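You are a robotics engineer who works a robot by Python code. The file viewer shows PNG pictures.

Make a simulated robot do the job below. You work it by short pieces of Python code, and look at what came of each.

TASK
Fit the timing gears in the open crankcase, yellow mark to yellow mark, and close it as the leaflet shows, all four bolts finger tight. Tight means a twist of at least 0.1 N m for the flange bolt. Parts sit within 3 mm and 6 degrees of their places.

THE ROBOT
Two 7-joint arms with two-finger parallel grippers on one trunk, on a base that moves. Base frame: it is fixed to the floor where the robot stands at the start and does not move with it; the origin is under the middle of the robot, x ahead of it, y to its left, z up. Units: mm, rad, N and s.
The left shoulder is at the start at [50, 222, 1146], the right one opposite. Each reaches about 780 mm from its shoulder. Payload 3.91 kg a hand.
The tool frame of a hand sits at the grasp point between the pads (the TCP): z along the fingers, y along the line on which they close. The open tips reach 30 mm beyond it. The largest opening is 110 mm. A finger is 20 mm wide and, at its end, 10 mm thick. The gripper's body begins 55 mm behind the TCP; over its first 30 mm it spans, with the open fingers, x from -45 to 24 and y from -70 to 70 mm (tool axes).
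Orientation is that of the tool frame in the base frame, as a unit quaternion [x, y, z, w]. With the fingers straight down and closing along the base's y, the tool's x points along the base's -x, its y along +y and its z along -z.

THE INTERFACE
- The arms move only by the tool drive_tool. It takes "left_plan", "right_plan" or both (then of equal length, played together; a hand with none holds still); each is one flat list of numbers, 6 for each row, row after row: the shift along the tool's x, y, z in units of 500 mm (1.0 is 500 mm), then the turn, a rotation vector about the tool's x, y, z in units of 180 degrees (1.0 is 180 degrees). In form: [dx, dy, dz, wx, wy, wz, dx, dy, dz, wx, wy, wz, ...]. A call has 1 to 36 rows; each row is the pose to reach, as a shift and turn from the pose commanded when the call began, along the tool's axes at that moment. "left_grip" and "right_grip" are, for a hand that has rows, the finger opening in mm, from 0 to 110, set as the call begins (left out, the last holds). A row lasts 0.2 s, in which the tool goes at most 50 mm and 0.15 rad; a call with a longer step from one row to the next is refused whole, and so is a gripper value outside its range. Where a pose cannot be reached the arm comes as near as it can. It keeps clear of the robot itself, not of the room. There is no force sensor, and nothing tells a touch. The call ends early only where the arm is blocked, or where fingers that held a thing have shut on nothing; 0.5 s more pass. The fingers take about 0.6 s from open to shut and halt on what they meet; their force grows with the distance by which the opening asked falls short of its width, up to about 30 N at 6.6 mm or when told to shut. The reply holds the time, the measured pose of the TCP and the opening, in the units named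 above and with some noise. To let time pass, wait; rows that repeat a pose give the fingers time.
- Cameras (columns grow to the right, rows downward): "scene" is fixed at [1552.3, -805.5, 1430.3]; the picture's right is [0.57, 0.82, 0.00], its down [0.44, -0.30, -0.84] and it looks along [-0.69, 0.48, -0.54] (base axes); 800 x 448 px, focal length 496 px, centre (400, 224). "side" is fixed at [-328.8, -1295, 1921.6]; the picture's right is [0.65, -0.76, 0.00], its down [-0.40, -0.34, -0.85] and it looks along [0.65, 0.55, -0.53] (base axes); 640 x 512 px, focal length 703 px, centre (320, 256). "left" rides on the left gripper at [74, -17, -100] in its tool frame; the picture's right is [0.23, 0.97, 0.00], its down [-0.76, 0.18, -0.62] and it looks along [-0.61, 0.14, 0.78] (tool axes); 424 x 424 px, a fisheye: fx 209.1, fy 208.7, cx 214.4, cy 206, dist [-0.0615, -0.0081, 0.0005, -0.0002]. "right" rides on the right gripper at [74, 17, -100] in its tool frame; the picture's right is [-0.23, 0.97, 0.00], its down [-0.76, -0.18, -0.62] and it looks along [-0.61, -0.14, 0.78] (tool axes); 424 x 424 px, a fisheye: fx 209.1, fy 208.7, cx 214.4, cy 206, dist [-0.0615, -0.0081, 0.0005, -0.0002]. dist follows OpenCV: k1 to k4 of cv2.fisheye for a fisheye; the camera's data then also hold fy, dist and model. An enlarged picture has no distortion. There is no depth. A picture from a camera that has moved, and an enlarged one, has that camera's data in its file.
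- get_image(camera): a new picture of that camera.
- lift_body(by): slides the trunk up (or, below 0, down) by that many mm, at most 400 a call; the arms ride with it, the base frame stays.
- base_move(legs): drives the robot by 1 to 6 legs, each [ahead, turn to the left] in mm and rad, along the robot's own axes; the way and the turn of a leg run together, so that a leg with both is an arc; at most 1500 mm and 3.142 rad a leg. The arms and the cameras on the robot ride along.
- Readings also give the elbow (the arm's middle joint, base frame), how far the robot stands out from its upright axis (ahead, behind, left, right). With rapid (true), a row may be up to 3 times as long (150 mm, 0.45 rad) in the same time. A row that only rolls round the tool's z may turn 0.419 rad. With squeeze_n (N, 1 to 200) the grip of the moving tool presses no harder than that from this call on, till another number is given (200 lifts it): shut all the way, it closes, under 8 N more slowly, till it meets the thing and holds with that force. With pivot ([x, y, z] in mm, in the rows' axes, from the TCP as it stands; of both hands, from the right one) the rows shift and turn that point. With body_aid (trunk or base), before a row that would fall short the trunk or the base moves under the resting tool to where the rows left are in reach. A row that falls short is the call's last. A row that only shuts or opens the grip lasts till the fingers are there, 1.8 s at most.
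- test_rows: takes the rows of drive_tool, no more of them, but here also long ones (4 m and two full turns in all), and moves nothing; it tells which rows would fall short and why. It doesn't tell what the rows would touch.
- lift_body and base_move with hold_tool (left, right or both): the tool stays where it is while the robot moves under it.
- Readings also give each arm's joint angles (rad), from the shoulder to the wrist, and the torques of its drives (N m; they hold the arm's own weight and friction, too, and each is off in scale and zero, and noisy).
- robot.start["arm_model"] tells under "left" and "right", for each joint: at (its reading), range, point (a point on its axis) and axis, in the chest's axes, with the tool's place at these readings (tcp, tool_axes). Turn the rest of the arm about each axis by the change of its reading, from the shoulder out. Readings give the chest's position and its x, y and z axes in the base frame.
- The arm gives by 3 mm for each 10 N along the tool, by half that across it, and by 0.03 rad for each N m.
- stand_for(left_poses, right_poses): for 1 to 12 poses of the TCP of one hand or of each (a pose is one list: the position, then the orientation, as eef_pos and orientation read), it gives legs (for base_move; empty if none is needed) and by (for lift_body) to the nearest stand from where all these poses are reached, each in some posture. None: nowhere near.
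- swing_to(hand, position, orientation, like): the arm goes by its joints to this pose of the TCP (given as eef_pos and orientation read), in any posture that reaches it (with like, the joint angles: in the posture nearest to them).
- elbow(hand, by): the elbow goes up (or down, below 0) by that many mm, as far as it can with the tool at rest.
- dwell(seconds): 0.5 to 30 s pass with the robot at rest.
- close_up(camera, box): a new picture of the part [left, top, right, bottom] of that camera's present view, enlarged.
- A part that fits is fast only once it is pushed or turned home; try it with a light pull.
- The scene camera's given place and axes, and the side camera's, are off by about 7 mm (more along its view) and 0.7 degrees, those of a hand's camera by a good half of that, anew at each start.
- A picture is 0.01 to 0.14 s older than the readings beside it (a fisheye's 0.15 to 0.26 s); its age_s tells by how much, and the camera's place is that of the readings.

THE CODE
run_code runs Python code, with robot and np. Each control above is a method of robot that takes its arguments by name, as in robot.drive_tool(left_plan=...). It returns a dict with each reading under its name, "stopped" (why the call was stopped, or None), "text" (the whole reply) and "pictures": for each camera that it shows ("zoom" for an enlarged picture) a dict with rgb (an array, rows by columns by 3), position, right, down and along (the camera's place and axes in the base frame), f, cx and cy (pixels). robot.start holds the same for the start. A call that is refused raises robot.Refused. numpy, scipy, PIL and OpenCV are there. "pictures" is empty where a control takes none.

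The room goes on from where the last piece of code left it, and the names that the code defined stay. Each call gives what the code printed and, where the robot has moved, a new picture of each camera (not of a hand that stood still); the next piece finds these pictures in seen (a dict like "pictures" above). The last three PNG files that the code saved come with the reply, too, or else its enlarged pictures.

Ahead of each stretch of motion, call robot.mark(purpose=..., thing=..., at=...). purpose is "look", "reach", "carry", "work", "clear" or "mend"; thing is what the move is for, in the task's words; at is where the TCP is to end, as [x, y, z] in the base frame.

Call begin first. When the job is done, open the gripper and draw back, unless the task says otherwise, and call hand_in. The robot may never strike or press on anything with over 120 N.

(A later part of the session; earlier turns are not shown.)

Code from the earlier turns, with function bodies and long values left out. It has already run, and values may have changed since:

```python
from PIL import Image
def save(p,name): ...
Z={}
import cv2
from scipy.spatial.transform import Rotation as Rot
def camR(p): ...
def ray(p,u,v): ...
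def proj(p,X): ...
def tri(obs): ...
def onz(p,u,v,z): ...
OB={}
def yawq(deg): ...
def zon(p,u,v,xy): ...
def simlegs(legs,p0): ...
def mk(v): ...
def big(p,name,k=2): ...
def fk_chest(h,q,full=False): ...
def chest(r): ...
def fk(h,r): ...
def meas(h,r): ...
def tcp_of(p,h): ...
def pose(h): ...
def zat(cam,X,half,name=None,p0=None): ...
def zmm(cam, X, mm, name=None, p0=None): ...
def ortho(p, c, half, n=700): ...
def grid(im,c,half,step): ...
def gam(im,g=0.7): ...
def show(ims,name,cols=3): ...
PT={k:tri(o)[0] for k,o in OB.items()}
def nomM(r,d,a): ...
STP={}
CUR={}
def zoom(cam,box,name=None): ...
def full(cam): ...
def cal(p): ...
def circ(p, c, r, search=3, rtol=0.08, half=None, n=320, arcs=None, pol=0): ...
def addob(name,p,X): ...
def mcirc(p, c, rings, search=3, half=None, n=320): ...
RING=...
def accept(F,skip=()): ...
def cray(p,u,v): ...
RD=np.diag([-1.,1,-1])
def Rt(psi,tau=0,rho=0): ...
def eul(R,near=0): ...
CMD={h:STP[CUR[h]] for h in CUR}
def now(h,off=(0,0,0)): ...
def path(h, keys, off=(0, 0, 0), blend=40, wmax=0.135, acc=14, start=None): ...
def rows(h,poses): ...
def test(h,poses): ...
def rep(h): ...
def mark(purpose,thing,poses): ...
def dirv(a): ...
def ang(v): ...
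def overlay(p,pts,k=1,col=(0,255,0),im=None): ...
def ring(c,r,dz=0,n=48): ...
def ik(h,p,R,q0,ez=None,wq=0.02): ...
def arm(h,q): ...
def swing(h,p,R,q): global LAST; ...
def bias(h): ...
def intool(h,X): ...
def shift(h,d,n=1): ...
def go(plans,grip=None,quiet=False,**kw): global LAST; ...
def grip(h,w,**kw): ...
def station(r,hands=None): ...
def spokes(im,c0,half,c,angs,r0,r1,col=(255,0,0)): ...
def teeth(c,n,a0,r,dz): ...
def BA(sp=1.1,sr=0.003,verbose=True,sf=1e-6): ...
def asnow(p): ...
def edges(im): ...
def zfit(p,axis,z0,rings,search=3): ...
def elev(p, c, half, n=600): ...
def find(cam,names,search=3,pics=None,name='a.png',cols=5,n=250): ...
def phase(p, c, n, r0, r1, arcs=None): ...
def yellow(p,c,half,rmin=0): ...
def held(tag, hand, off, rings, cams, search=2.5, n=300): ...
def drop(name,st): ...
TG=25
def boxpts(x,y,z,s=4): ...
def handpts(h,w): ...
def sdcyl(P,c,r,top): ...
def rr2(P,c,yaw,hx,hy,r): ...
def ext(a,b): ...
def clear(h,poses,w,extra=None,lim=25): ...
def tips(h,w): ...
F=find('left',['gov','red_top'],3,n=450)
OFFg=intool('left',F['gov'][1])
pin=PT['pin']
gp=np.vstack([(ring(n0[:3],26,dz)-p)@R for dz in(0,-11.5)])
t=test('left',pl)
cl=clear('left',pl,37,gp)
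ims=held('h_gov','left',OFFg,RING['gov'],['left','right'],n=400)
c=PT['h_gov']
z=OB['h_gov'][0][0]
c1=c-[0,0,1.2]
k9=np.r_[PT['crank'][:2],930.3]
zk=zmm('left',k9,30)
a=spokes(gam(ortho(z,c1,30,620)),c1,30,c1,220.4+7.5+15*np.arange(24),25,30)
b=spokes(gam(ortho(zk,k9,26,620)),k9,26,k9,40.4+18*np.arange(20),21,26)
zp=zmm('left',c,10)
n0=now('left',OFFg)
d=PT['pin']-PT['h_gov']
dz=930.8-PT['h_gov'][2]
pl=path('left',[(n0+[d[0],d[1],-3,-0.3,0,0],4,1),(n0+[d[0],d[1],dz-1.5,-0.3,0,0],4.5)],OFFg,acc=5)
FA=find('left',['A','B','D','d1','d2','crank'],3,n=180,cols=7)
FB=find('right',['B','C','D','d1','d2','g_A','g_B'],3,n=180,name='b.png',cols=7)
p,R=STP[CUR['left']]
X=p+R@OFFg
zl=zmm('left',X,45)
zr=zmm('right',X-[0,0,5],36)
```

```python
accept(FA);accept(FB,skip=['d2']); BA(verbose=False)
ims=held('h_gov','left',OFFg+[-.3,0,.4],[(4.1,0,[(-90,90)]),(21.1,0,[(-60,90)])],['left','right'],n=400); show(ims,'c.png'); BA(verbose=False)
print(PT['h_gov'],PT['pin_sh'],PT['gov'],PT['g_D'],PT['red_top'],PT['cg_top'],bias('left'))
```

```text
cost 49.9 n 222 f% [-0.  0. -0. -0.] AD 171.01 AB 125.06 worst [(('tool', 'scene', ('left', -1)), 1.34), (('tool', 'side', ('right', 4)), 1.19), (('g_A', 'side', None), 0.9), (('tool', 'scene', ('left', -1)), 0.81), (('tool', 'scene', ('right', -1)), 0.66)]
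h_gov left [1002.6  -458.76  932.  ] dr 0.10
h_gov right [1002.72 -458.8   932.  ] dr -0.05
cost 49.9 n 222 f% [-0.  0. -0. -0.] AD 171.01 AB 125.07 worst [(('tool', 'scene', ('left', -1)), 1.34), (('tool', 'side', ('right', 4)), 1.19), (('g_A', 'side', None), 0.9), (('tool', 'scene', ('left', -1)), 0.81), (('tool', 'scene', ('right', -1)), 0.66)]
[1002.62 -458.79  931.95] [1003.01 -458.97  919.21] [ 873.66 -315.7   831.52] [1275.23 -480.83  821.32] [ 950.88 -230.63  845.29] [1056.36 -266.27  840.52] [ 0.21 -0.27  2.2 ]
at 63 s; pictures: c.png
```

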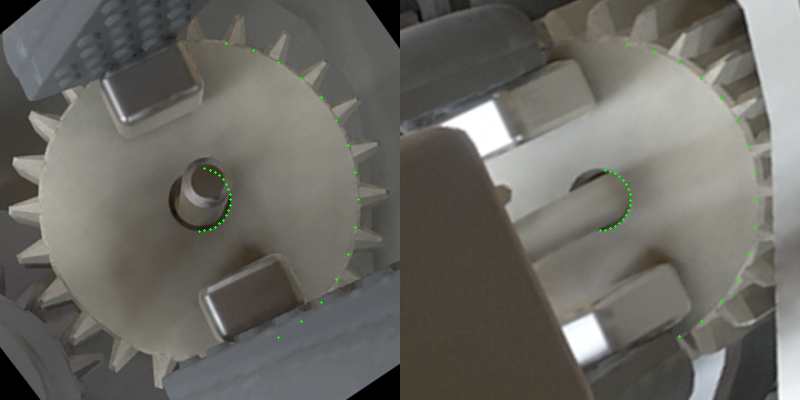

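```python
from scipy.spatial import cKDTree
OB.pop('h_gov')
def between(pl,pr,wl,wr):
    n=max(len(pl),len(pr)); A=handpts('left',wl)[::3];B=handpts('right',wr)[::3]; o=[]
    for i in range(n):
        a=pl[min(i,len(pl)-1)];b=pr[min(i,len(pr)-1)]; o.append(cKDTree(a[0]+A@a[1].T).query(b[0]+B@b[1].T)[0].min())
    return np.round(o)
TR=30; OFFr=np.array([-10,0,30.])+Rt(0,TR).T@np.array([-3.5,0,14]); rd=PT['red_top']
n0=now('left')
kl=[(n0+[0,2,75,0,0,0],25,30),([965,-385,1060,55,27],42,60),([790,-330,1050,140,35],42)]
kr=[(np.r_[rd+[12,-6,90],-25,TR],30,45),(np.r_[rd+[0,0,40],-25,TR],20)]
pll=path('left',kl,acc=10); plr=path('right',kr,OFFr,acc=6)
c1,c2=clear('left',pll,46),clear('right',plr,34); b=between(pll,plr,46,34); t1,t2=test('left',pll),test('right',plr); print(c1,c2,b,t1,t2)
pl2=path('right',kr+[(np.r_[rd,-25,TR],42),(np.r_[rd+[0,0,160],-25,TR],42),(np.r_[PT['pin'][:2],1005,-25,TR],42),(np.r_[PT['pin'][:2],957,-25,TR],42)],OFFr,blend=3,acc=40); t3=test('right',pl2); print(t3,clear('right',pl2,26))
assert min(v[0] for v in c1.values())>6 and b.min()>30 and all('every' in t for t in(t1,t2,t3))
robot.mark(purpose='clear',thing='governor gear',at=[790,-330,1050])
go({'left':shift('left',[0,0,3])},{'left':46},quiet=True)
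pll=path('left',kl,acc=10); mark('reach','red governor sleeve',plr); go({'left':pll,'right':plr},{'right':32})
F=find('right',['red_top','B','C','d1','cov_h2','g_B'],3,n=200,cols=6)
G=find('left',['A','B','C','D','d1','d2','crank','pin','red_top'],3,n=200,name='b.png')
```

```text
{'wall': (11.5, 0), 'crank': (18.7, 3), 'hub': (15.2, 0)} {} [ 75.  71.  71.  69.  57.  46.  38.  26.  20.  16.  17.  28.  44.  55.  65.  81. 101. 114. 122. 125.] every row is in reach every row is in reach
right hand would fall short: row 20, 21, 22, 23, 24, 25 (row 20: the arm would meet the other arm; short by 16.0 mm and 0.0 rad; the last pose is in reach with the trunk moved by -250.0 mm; with body_aid the robot looks for a place from which the rows are in reach) {'red': (5.1, 13), 'crank': (8.2, 23), 'hub': (10.3, 24), 'wall': (16.4, 24)}
Traceback (most recent call last):
  File "code62", line 16, in <module>
    assert min(v[0] for v in c1.values())>6 and b.min()>30 and all('every' in t for t in(t1,t2,t3))
           ^^^^^^^^^^^^^^^^^^^^^^^^^^^^^^^^^^^^^^^^^^^^^^^^^^^^^^^^^^^^^^^^^^^^^^^^^^^^^^^^^^^^^^^^
AssertionError
at 63 s; pictures: scene, side
```

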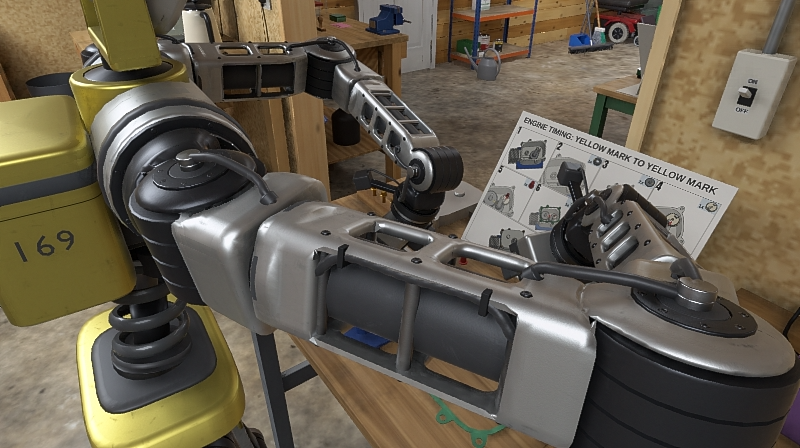

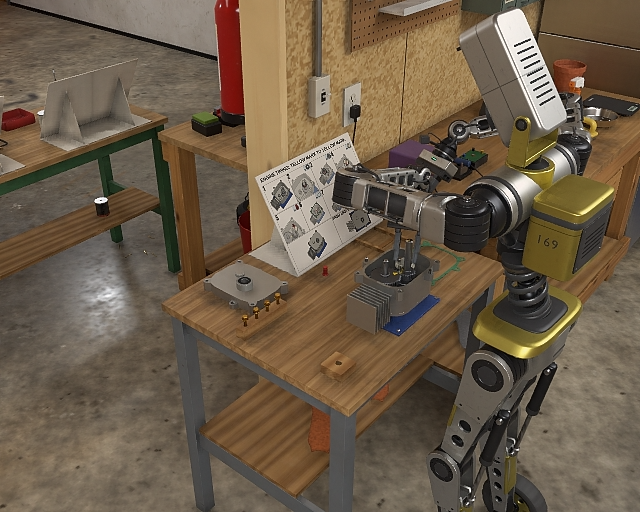

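```python
plr=[CMD['right']]*8+path('right',kr,OFFr,acc=9); b=between(pll,plr,46,34); print(b)
t=robot.test_rows(left_plan=rows('left',pll+[pll[-1]]*(len(plr)-len(pll))),right_plan=rows('right',plr))['text']; print(t)
assert b.min()>50 and 'every' in t
robot.mark(purpose='clear',thing='governor gear',at=[790,-330,1050])
go({'left':shift('left',[0,0,3])},{'left':46},quiet=True)
pll=path('left',kl,acc=10); mark('reach','red governor sleeve',plr); go({'left':pll,'right':plr},{'right':32})
F=find('right',['red_top','B','C','d1','cov_h2','g_B'],3,n=200,cols=6)
G=find('left',['A','B','C','D','d1','d2','crank','pin','red_top'],3,n=200,name='b.png')
```

```text
[ 77.  76.  79.  83.  99. 109. 131. 150. 165. 178. 184. 178. 171. 163. 155. 150. 145. 140. 132. 124. 124. 124. 125.]
every row is in reach
left t 68.2 cmd [ 790. -330. 1050.  140.   35.   -0.] 
  meas-cmd [ 0.7 -0.4 -1.8] [ 0.37 -0.08 -0.11] fk-cmd [-0.16  0.1  -1.17] [0.5 0.1 0.1] w 46.0 
  q [1.644, 0.873, -1.775, 1.4, -0.901, 1.536, -1.773] tq [10.92, -0.85, 4.69, 0.66, 0.35, 0.13, -0.29] elbow [572.8, -514.4, 1242.7] chest [1003.8, -785.0, 1232.3]
right t 68.2 cmd [ 959.8  -234.79  902.27  -25.     30.     -0.  ] 
  meas-cmd [ 1.1   0.09 -0.97] [0.09 0.13 0.23] fk-cmd [ 0.43  0.02 -1.87] [-0.06  0.24  0.21] w 32.3 
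  q [1.464, 0.073, -2.044, 1.037, -1.211, 0.597, -0.354] tq [15.1, -1.05, 4.28, -1.49, 0.05, -0.47, -0.03] elbow [1242.2, -448.5, 1190.8] chest [1003.8, -785.0, 1232.3]
red_top [ 951.72 -229.03  845.29] d [0.84 1.6 ] dr 0.05
B [ 865.78 -405.96  944.53] d [0.04 2.92] dr 0.27
C [1038.52 -401.8   944.54] d [1.8  2.08] dr -0.10
d1 [ 922.23 -388.74  955.38] d [-0.6   2.56] dr -0.20
cov_h2 [ 815.97 -200.73  847.6 ] d [1.88 1.52] dr 0.00
g_B [1098.51 -360.07  832.18] d [-2.96  0.08] dr -0.17
A [ 869.31 -534.45  944.55] d [-0.12 -0.56] dr -0.07
B [ 866.06 -409.32  944.53] d [ 0.32 -0.44] dr -0.05
C [1037.48 -404.96  944.54] d [ 0.76 -1.08] dr -0.10
D [1040.94 -530.28  944.55] d [ 0.56 -1.4 ] dr -0.15
d1 [ 923.23 -391.94  955.38] d [ 0.4  -0.64] dr 0.02
d2 [ 983.59 -547.73  955.37] d [ 0.28 -1.28] dr 0.15
crank [ 969.5  -488.52 1024.52] d [ 0.36 -0.84] dr 0.22
pin [1003.49 -459.97  949.52] d [ 0.48 -1.  ] dr 0.10
red_top [ 952.2  -231.39  845.29] d [ 1.32 -0.76] dr 0.05
at 68 s; pictures: scene, right, left, side, a.png, b.png
```

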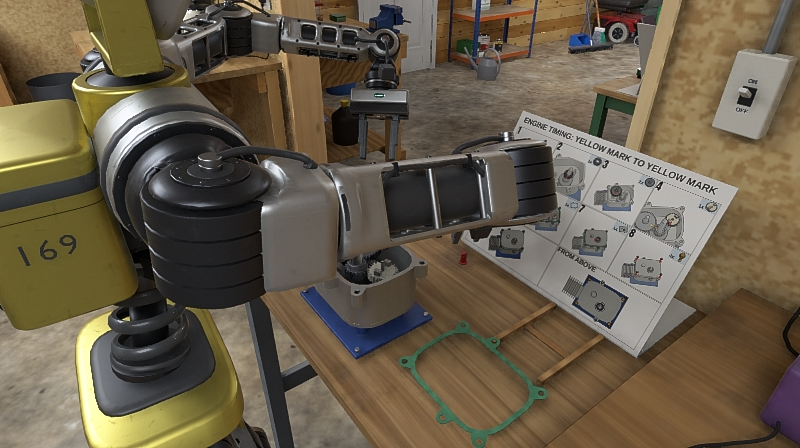

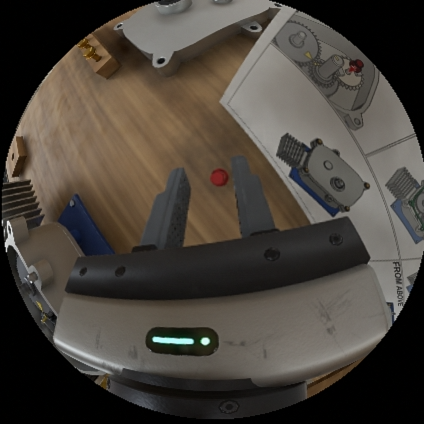

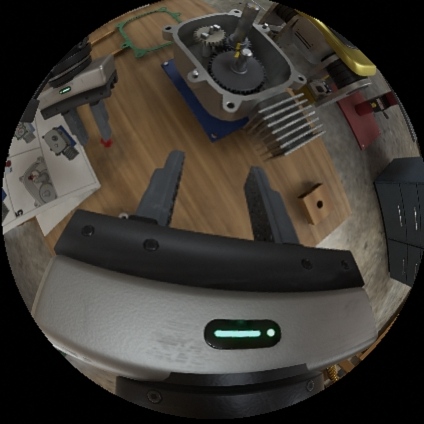

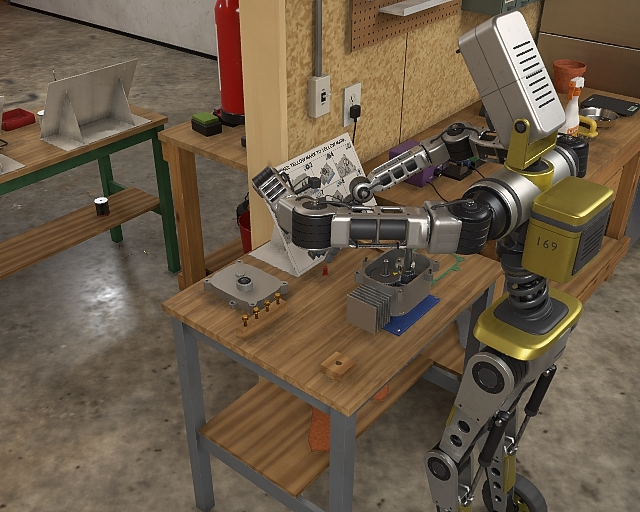

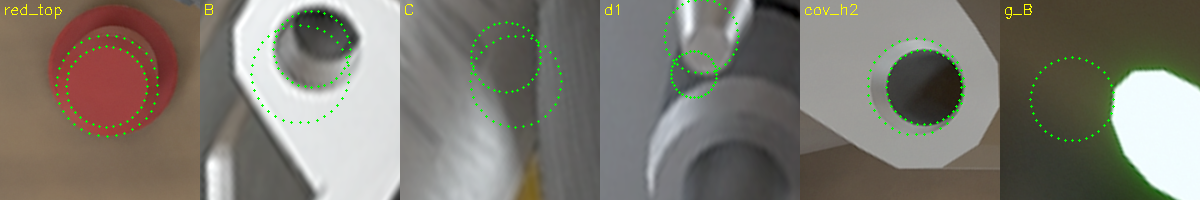

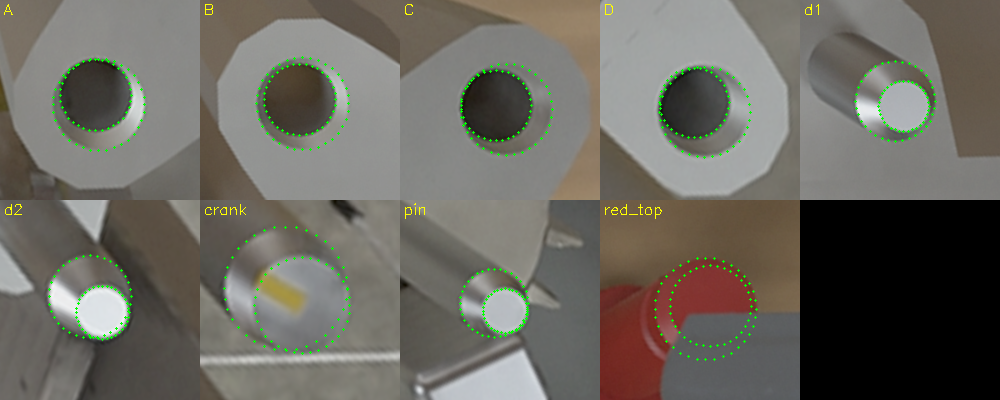

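```python
accept(F,skip=['B','C','d1','g_B']); accept(G,skip=['red_top'])
c=F['red_top'][1]-bias('right'); print(c)
pl=path('right',[(np.r_[c,-25,TR],16)],OFFr,acc=8); mark('reach','red governor sleeve',pl); go({'right':pl})
F=find('right',['red_top'],3,n=350); print(intool('right',F['red_top'][1]),OFFr)
zl=zmm('left',rd,30); show([overlay(zl,tips('right',32),1.5)],'b.png'); zs=zmm('scene',rd,28); show([overlay(zs,tips('right',32),1.2)],'c.png')
```

```text
[ 950.62 -229.13  846.27]
right t 69.5 cmd [ 959.53 -233.29  863.25  -25.     30.     -0.  ] 
  meas-cmd [1.07 1.59 0.25] [0.12 0.12 0.34] fk-cmd [0.4  1.46 0.14] [0.12 0.17 0.28] w 32.3 
  q [1.36, 0.031, -2.025, 0.909, -1.206, 0.583, -0.447] tq [14.66, -1.68, 3.97, -1.95, 0.15, -0.39, -0.09] elbow [1229.5, -453.1, 1162.1] chest [1003.9, -785.0, 1232.3]
red_top [ 951.56 -229.71  845.29] d [0.68 0.92] dr -0.05
[-1.33 -1.99 20.28] [ 0.03  0.   19.63]
at 69 s; pictures: scene, right, side, a.png, b.png, c.png
```

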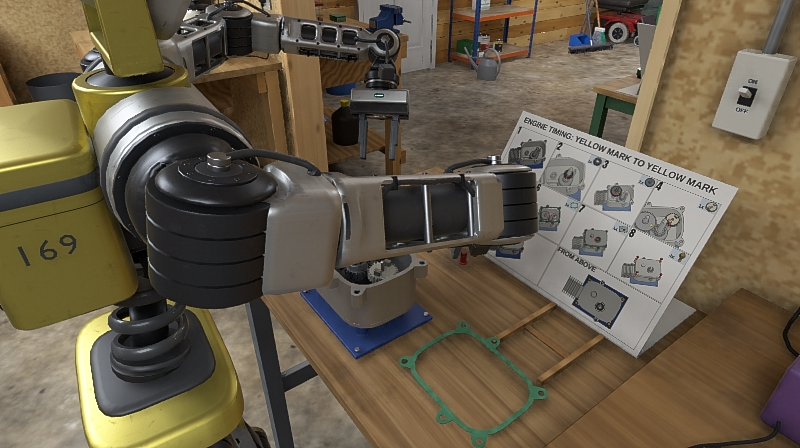

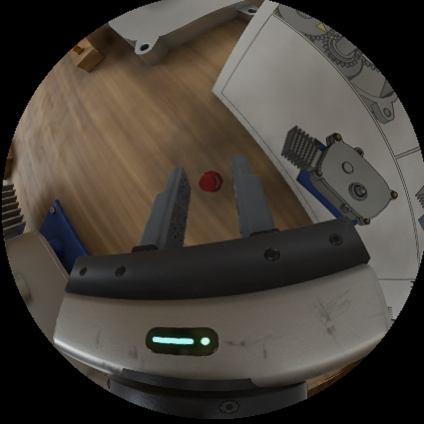

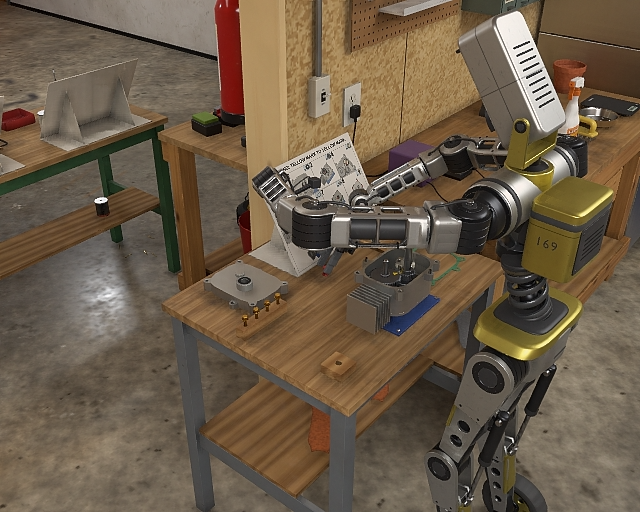

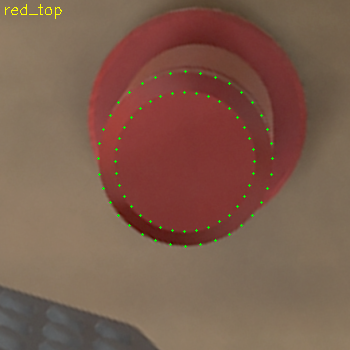

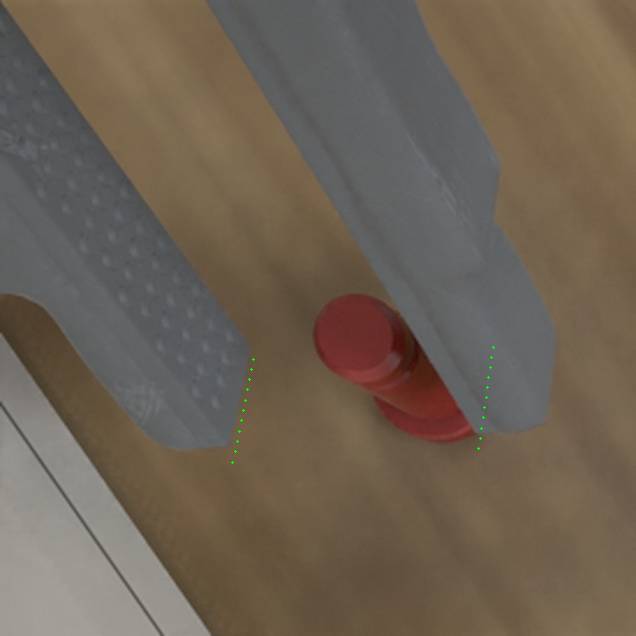

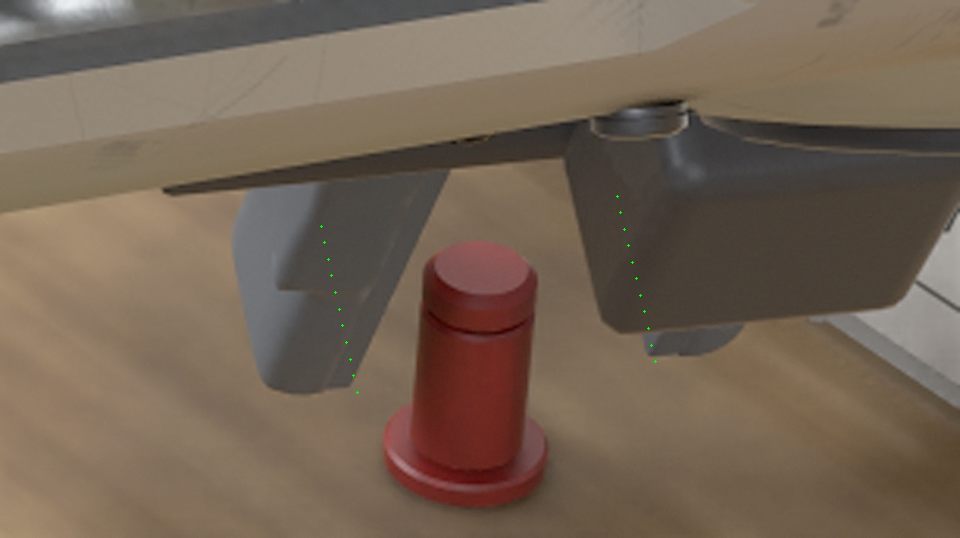

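```python
accept(F)
p,R=CMD['right']; d=R@(intool('right',F['red_top'][1])-OFFr); d[2]=0.3; print(d)
go({'right':shift('right',d)},quiet=True)
grip('right',0,squeeze_n=28)
F=find('right',['red_top'],3,n=350); print(intool('right',F['red_top'][1]),OFFr)
zs=zmm('scene',rd,28); show([overlay(zs,np.vstack([ring(rd,4.9),ring(rd,9,-26)]),1.2)],'c.png')
```

```text
[-0.07 -2.16  0.3 ]
right t 70.5 cmd [ 959.46 -235.44  863.55  -25.     30.     -0.  ] 
  meas-cmd [-0.16  1.34  0.45] [0.11 0.24 0.24] fk-cmd [-0.83  2.   -0.12] [0.04 0.22 0.15] w 10.7 
  q [1.363, 0.031, -2.03, 0.918, -1.21, 0.578, -0.433] tq [14.95, -1.32, 3.62, -1.79, 0.1, -0.49, -0.11] elbow [1227.3, -452.1, 1162.6] chest [1003.8, -785.0, 1232.3]
red_top [ 951.48 -230.51  845.29] d [0.6  0.12] dr 0.08
[-2.   -0.02 20.49] [ 0.03  0.   19.63]
at 71 s; pictures: scene, right, side, a.png, c.png
```

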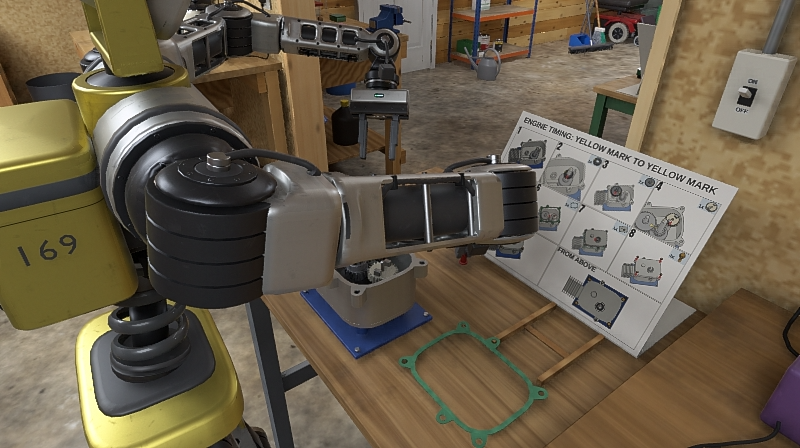

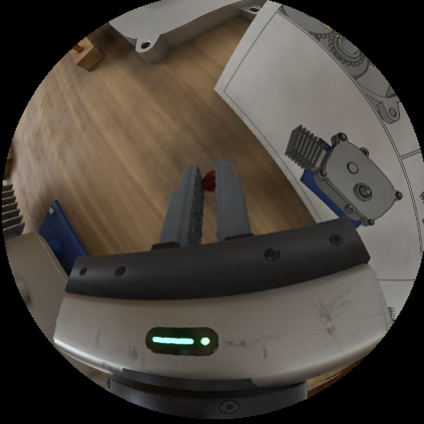

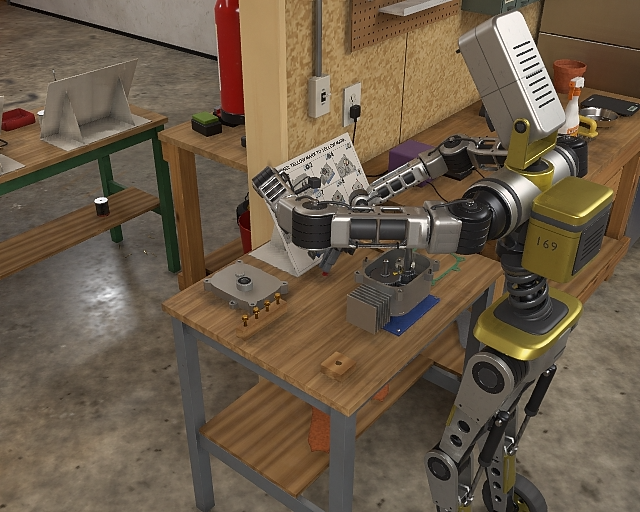

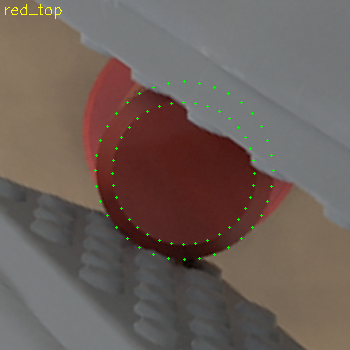

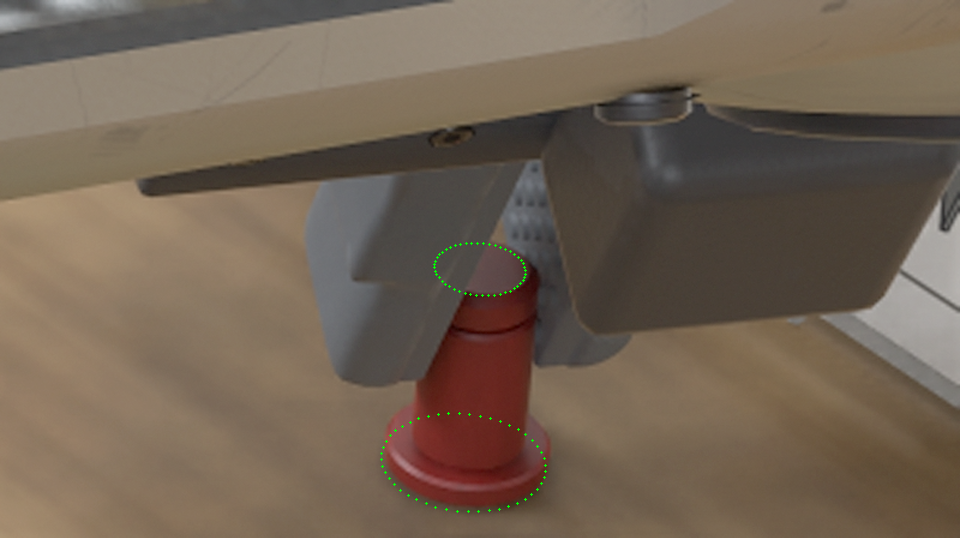

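```python
Z['red_held0']=F['red_top'][0]; OFFr=intool('right',F['red_top'][1]); n0=now('right',OFFr); pin=PT['pin']
p,R=CMD['right']; gp=(ring(n0[:3],9,-26)-p)@R
pl=path('right',[(n0+[0,0,25,0,0,0],20,12),([975,-330,1000,-8,TR],42,60),([pin[0],pin[1]+1,1008,15,TR],36,14),([pin[0],pin[1],983,15,TR],12)],OFFr,acc=10)
t=test('right',pl); cl=clear('right',pl,11,gp); b=between([CMD['left']],pl,46,11); print(len(pl),t,cl,b.min())
assert 'every' in t and min(v[0] for k_,v in cl.items() if k_ not in('table','red'))>8 and b.min()>30
mark('carry','red governor sleeve',pl); go({'right':pl})
FA=find('right',['A','B','C','D','d1','d2','crank'],3.5,n=180,cols=7)
FB=find('left',['A','B','C','D','d1','d2','crank','pin'],3,n=160,name='b.png',cols=8)
p,R=STP[CUR['right']]; X=p+R@OFFr
zl=zmm('left',X-[0,0,22],32); zr=zmm('right',X,24); show([cv2.resize(gam(z['rgb']),None,fx=1.5,fy=1.5,interpolation=cv2.INTER_CUBIC) for z in(zl,zr)],'d.png')
```

```text
13 every row is in reach {'red': (-4.3, 0), 'table': (3.5, 0), 'crank': (15.6, 12)} 112.0
right t 73.5 cmd [1011.23 -456.74 1001.75   15.     30.     -0.  ] 
  meas-cmd [1.07 1.54 0.25] [ 0.02  0.29 -0.14] fk-cmd [ 0.34 -0.71 -0.81] [-0.12  0.28 -0.12] w 10.7 
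  q [1.773, 0.506, -2.039, 2.039, -1.281, 0.686, -0.553] tq [11.24, -0.65, 4.5, -1.13, 0.08, -0.47, -0.02] elbow [1365.9, -479.0, 1279.1] chest [1004.0, -785.8, 1234.0]
A [ 869.41 -532.39  944.55] d [-0.02  1.5 ] dr -0.10
B [ 865.44 -407.58  944.53] d [-0.3  1.3] dr -0.05
C [1036.38 -402.58  944.54] d [-0.34  1.3 ] dr -0.02
D [1039.96 -527.34  944.55] d [-0.42  1.54] dr -0.08
d1 [ 922.49 -390.04  955.38] d [-0.34  1.26] dr 0.00
d2 [ 983.05 -544.87  955.37] d [-0.26  1.58] dr 0.00
crank [ 968.88 -486.54 1024.52] d [-0.26  1.14] dr 0.02
A [ 869.35 -534.65  944.55] d [-0.08 -0.76] dr -0.07
B [ 866.06 -409.48  944.53] d [ 0.32 -0.6 ] dr -0.05
C [1037.56 -405.08  944.54] d [ 0.84 -1.2 ] dr -0.08
D [1040.94 -530.44  944.55] d [ 0.56 -1.56] dr -0.17
d1 [ 923.15 -392.14  955.38] d [ 0.32 -0.84] dr 0.02
d2 [ 983.59 -547.81  955.37] d [ 0.28 -1.36] dr 0.15
crank [ 969.54 -488.88 1024.52] d [ 0.4 -1.2] dr 0.25
pin [1003.45 -460.17  949.52] d [ 0.44 -1.2 ] dr 0.10
at 74 s; pictures: scene, right, side, a.png, b.png, d.png
```

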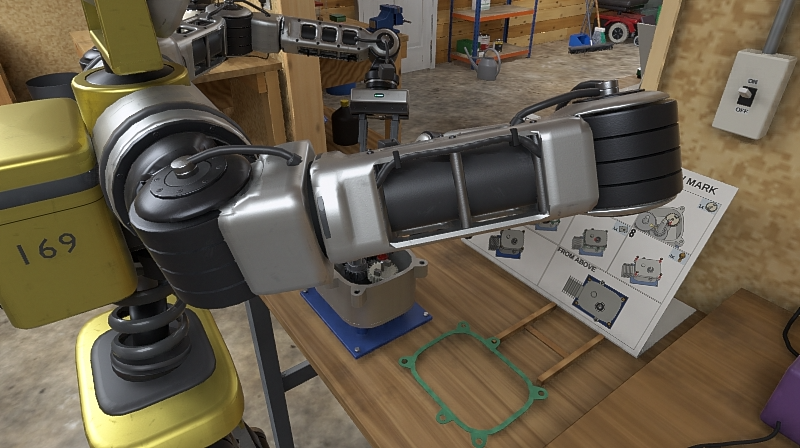

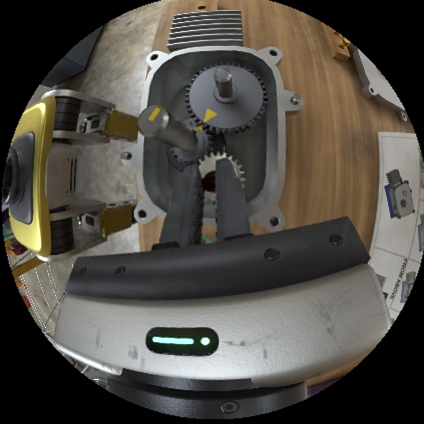

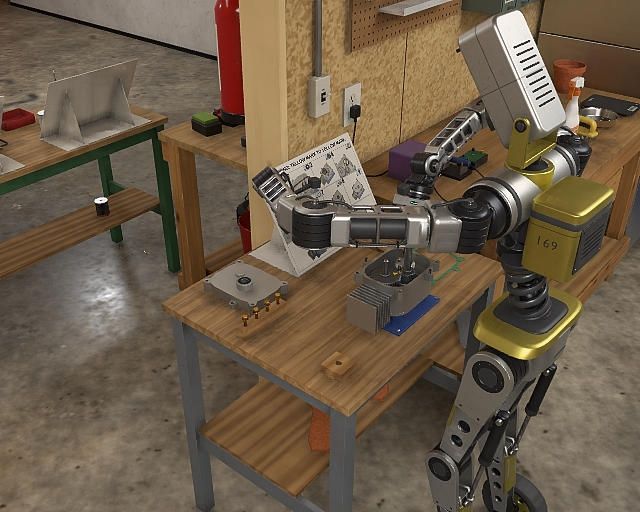

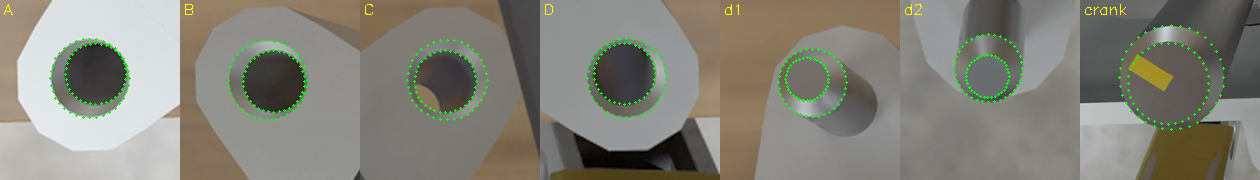

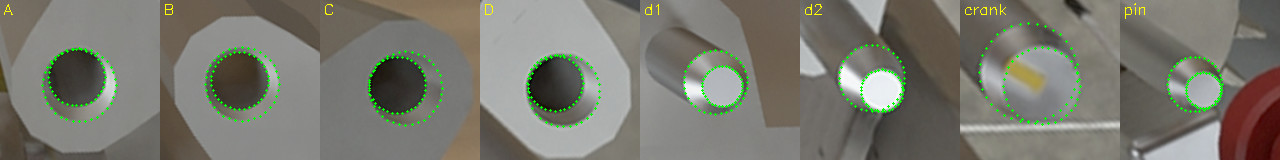

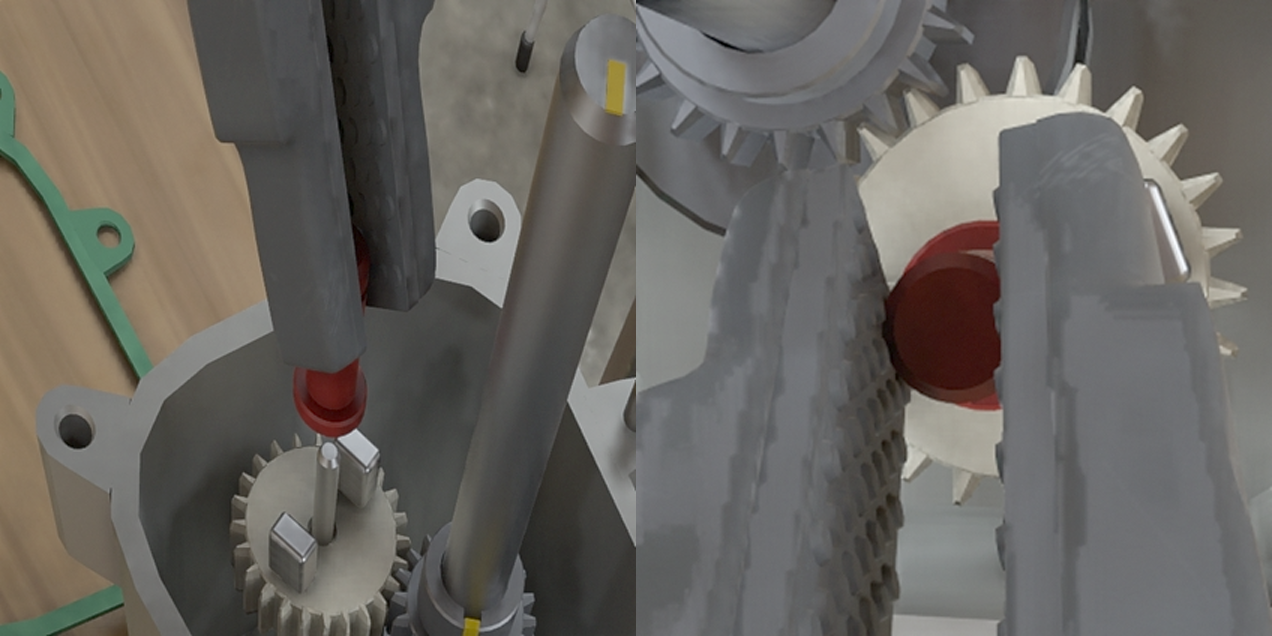

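```python
accept(FA);accept(FB); BA(verbose=False)
p,R=STP[CUR['right']]; X=p+R@OFFr; print('top by hand',X,'pin',PT['pin'],'bias',bias('right'))
z=zmm('right',X,18); c,dr,o0=mcirc(z,X,RING['red_top'],2); print('top',c,dr)
Xf=c-[0,0,23.5]; PT['h_fl']=Xf.copy(); OB.pop('h_fl',None); ims=[o0]
for cam,arcs in(('right',[(160,250),(-20,40)]),('left',[(50,230)]),('scene',[(-120,60)])):
    z=zmm(cam,Xf,22); rg=[(8.7,0,arcs)]+([(8.7,-1.6,arcs)] if cam!='right' else []); c,dr,o=mcirc(z,Xf,rg,2); addob('h_fl',z,c); ims.append(o); print(cam,c,dr)
show(ims,'a.png',4); print(tri([(cal(o[0]),*o[1:]) for o in OB['h_fl']]))
show([elev(zmm(cam,np.r_[PT['pin'][:2],955],26),np.r_[PT['pin'][:2],955],20,420) for cam in('left','scene','side')],'b.png')
```

```text
cost 54.5 n 246 f% [-0.  0. -0. -0.] AD 171.07 AB 125.08 worst [(('tool', 'scene', ('left', -1)), 1.55), (('tool', 'side', ('right', 4)), 1.17), (('g_A', 'side', None), 0.9), (('tool', 'scene', ('left', -1)), 0.84), (('tool', 'scene', ('right', -1)), 0.81)]
top by hand [1004.34 -458.45  983.39] pin [1003.06 -458.87  949.44] bias [1.43 0.54 0.34]
top [1004.46 -458.65  983.39] 0.078
right [1004.38 -458.85  959.89] 0.27
left [1005.7  -459.37  959.89] 0.27
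scene [1003.46 -457.81  959.89] 0.27
(array([1004.52, -458.62,  960.96]), [0.22, 0.11, 0.15])
at 74 s; pictures: a.png, b.png
```

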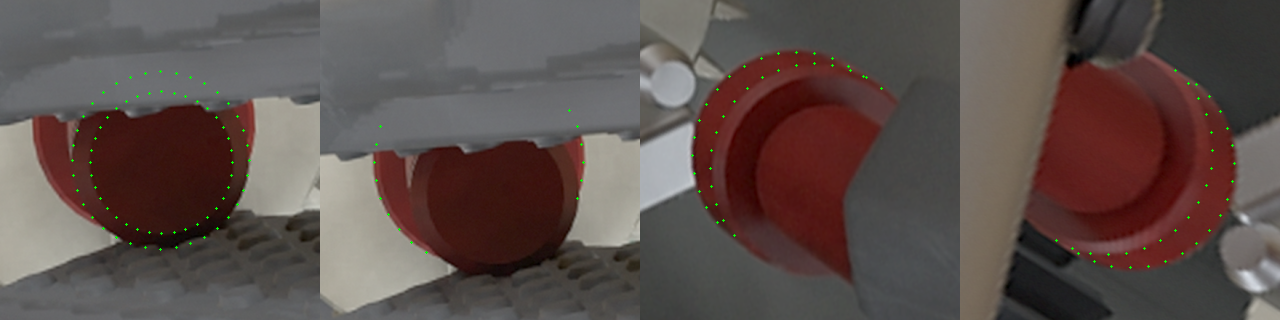

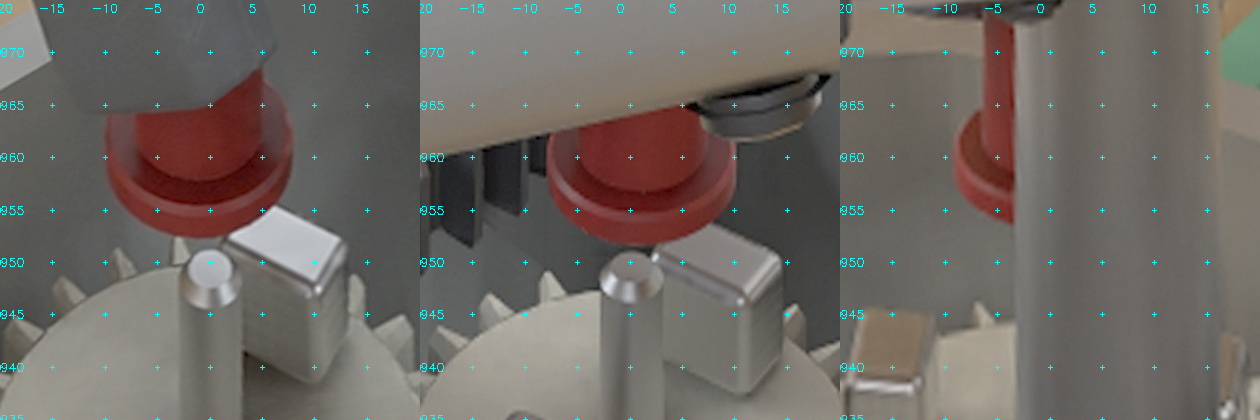

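```python
OB.pop('h_fl'); n0=now('right',OFFr); d=[-1.4,-0.35]
pl=path('right',[(n0+[d[0],d[1],-3,0,0,0],3,1),(n0+[d[0],d[1],-28.5,0,0,0],4)],OFFr,acc=5)
mark('carry','red governor sleeve',pl); go({'right':pl})
FB=find('left',['A','B','C','D','d1','d2','crank'],3,n=160,name='b.png',cols=8)
X=np.r_[PT['pin'][:2],942]
show([elev(zmm(cam,X,26),X,22,420) for cam in('left','scene','side')],'a.png')
```

```text
right t 75.6 cmd [1009.83 -457.09  973.25   15.     30.     -0.  ] 
  meas-cmd [1.17 0.29 2.85] [ 0.02  0.29 -0.14] fk-cmd [1.15 0.24 1.59] [-0.1   0.27 -0.2 ] w 10.7 
  q [1.733, 0.475, -2.091, 2.009, -1.326, 0.628, -0.553] tq [10.08, -0.32, 4.04, -1.11, -0.08, -0.64, -0.04] elbow [1356.7, -477.0, 1267.3] chest [1004.8, -785.8, 1234.3]
A [ 868.79 -533.1   944.45] d [-0.64  0.68] dr -0.10
B [ 865.52 -408.91  944.46] d [-0.28 -0.16] dr -0.07
C [1035.4  -404.06  944.49] d [-1.4  -0.28] dr -0.13
D [1038.55 -527.99  944.49] d [-1.88  0.8 ] dr -0.22
d1 [ 922.32 -391.51  955.31] d [-0.56 -0.32] dr 0.00
d2 [ 982.03 -545.4   955.31] d [-1.32  0.96] dr 0.10
crank [ 967.71 -486.53 1024.47] d [-1.48  1.04] dr 0.00
at 76 s; pictures: scene, right, side, b.png, a.png
```

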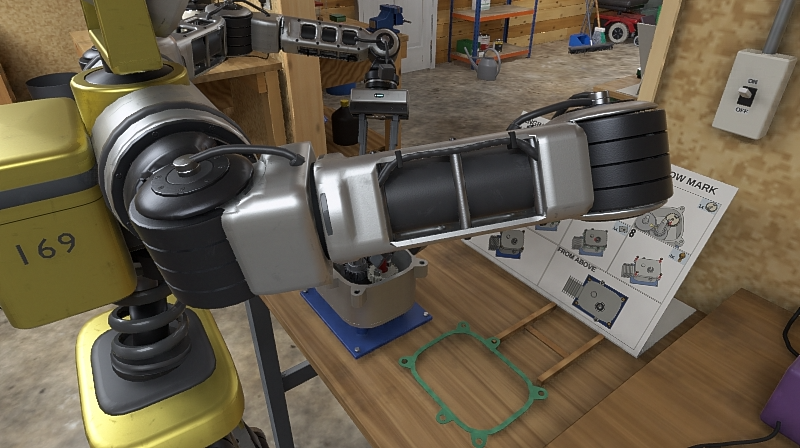

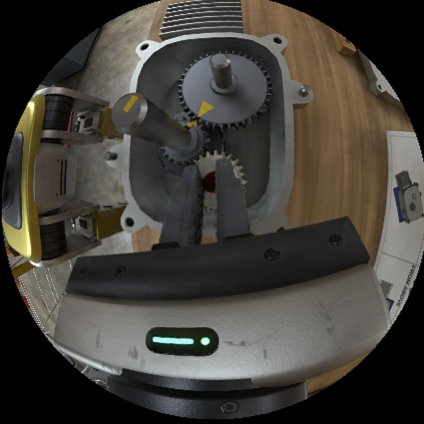

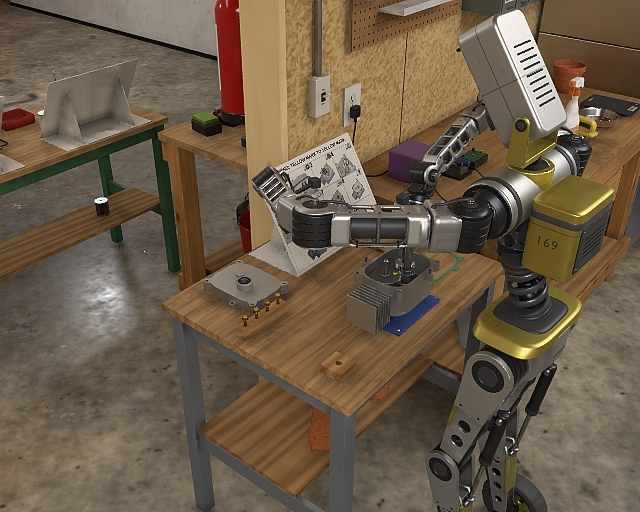

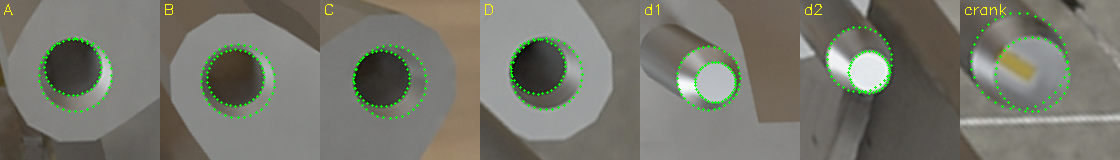

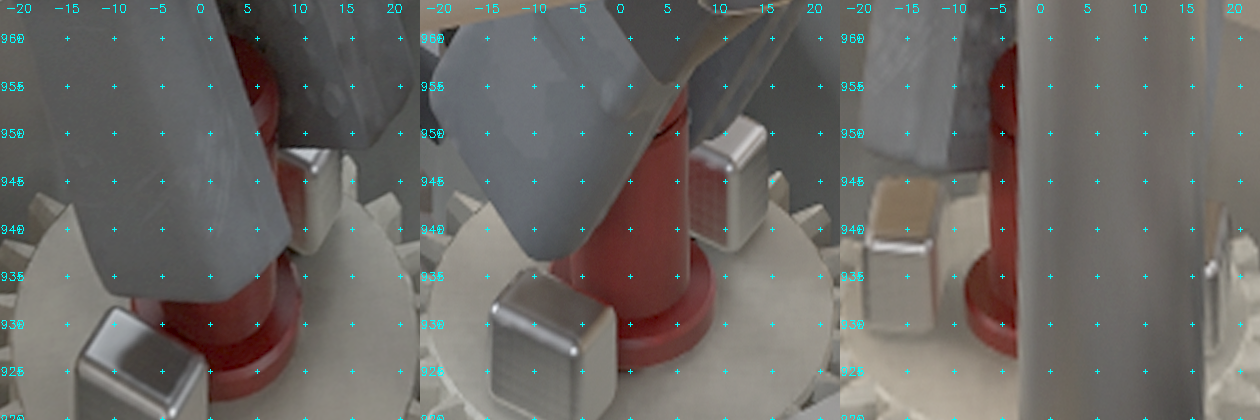

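```python
GN=['A','B','C','D','d1','d2']
CC=np.mean([PT[n] for n in 'ABCD'],0); CY=ang(PT['D']+PT['C']-PT['A']-PT['B']); RC=Rot.from_euler('z',CY,degrees=True).as_matrix()
GL={n:np.r_[(RC.T@(PT[n]-CC))[:2],0] for n in GN}; print(GL)
def rigid(A,B):
    A,B=np.array(A),np.array(B); r,e=Rot.align_vectors(B-B.mean(0),A-A.mean(0)); R=r.as_matrix(); t=B.mean(0)-R@A.mean(0); return t,R,B-(A@R.T+t)
tg,Rg,e=rigid([GL[n] for n in GN],[PT['g_'+n] for n in GN]); print(tg,Rot.from_matrix(Rg).as_euler('ZXY',degrees=True),e)
GP=np.array([2,65,0.]); Xg=tg+Rg@GP; eg=eul(Rg@RD); print(Xg,eg)
OFFk=np.array([0,0,25.5]); n0=now('right',OFFk)
kr=[(n0+[4,2,55,0,0,0],22,25),([1150,-375,985,5,8,0],42,70),(np.r_[Xg+Rg@[0,0,30],eg],22)]
pl=path('right',kr,OFFk,acc=10); t=test('right',pl); cl=clear('right',pl,28); print(t,cl)
assert 'every' in t and min(v[0] for v in cl.values())>6
robot.mark(purpose='clear',thing='red governor sleeve',at=[float(v) for v in CMD['right'][0]+[4,2,55]])
go({'right':shift('right',[0,0,2.5])},{'right':28},quiet=True)
pl=path('right',kr,OFFk,acc=10); mark('reach','gasket',pl); go({'right':pl})
F=find('right',['g_A','g_B','g_d1','g_d2','g_D','g_C'],3.5,n=200,cols=6)
z=zmm('right',Xg,36); show([grid(gam(ortho(z,Xg,30,600)),Xg,30,10)],'b.png')
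X=np.r_[PT['pin'][:2],942]; show([elev(zmm(cam,X,26),X,22,420) for cam in('left','side')],'c.png')
```

```text
{'A': array([-85.54, -62.54,   0.  ]), 'B': array([-85.53,  62.54,   0.  ]), 'C': array([85.54, 62.53,  0.  ]), 'D': array([ 85.53, -62.53,   0.  ]), 'd1': array([-27.97,  78.43,   0.  ]), 'd2': array([ 27.97, -78.43,   0.  ])}
[1188.44 -420.43  826.73] [1.32 3.71 0.91] [[ 0.06 -0.04 -0.04]
 [ 0.06  0.03 -0.02]
 [-0.1   0.03 -0.  ]
 [-0.04 -0.04 -0.07]
 [ 0.01  0.05  0.04]
 [ 0.   -0.04  0.1 ]]
[1188.95 -355.53  830.9 ] [ 1.32  0.91 -3.71]
every row is in reach {'wall': (24.3, 0), 'crank': (14.3, 0), 'hub': (18.6, 0)}
right t 79.5 cmd [1189.92 -359.1   886.27    1.32    0.91   -3.71] 
  meas-cmd [0.68 0.9  1.53] [-0.03 -0.05  0.37] fk-cmd [ 1.63 -0.43  1.38] [-0.12 -0.09  0.21] w 28.2 
  q [1.614, 0.637, -2.173, 1.754, -1.707, 0.956, -0.468] tq [12.29, -0.69, 3.99, -1.03, -0.05, -0.09, -0.09] elbow [1400.7, -500.5, 1233.3] chest [1004.8, -786.0, 1235.2]
g_A [1105.3 -484.3  824. ] d [0.86 0.62] dr -0.22
g_B [1101.83 -359.48  832.11] d [0.26 0.58] dr -0.10
g_d1 [1159.08 -341.94  832.29] d [0.38 0.86] dr -0.20
g_d2 [1219.22 -496.85  821.31] d [1.02 1.18] dr -0.27
g_D [1276.72 -479.65  821.25] d [1.38 1.14] dr -0.25
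g_C [1273.19 -354.5   829.41] d [0.78 1.46] dr -0.27
at 80 s; pictures: scene, right, side, a.png, b.png, c.png
```

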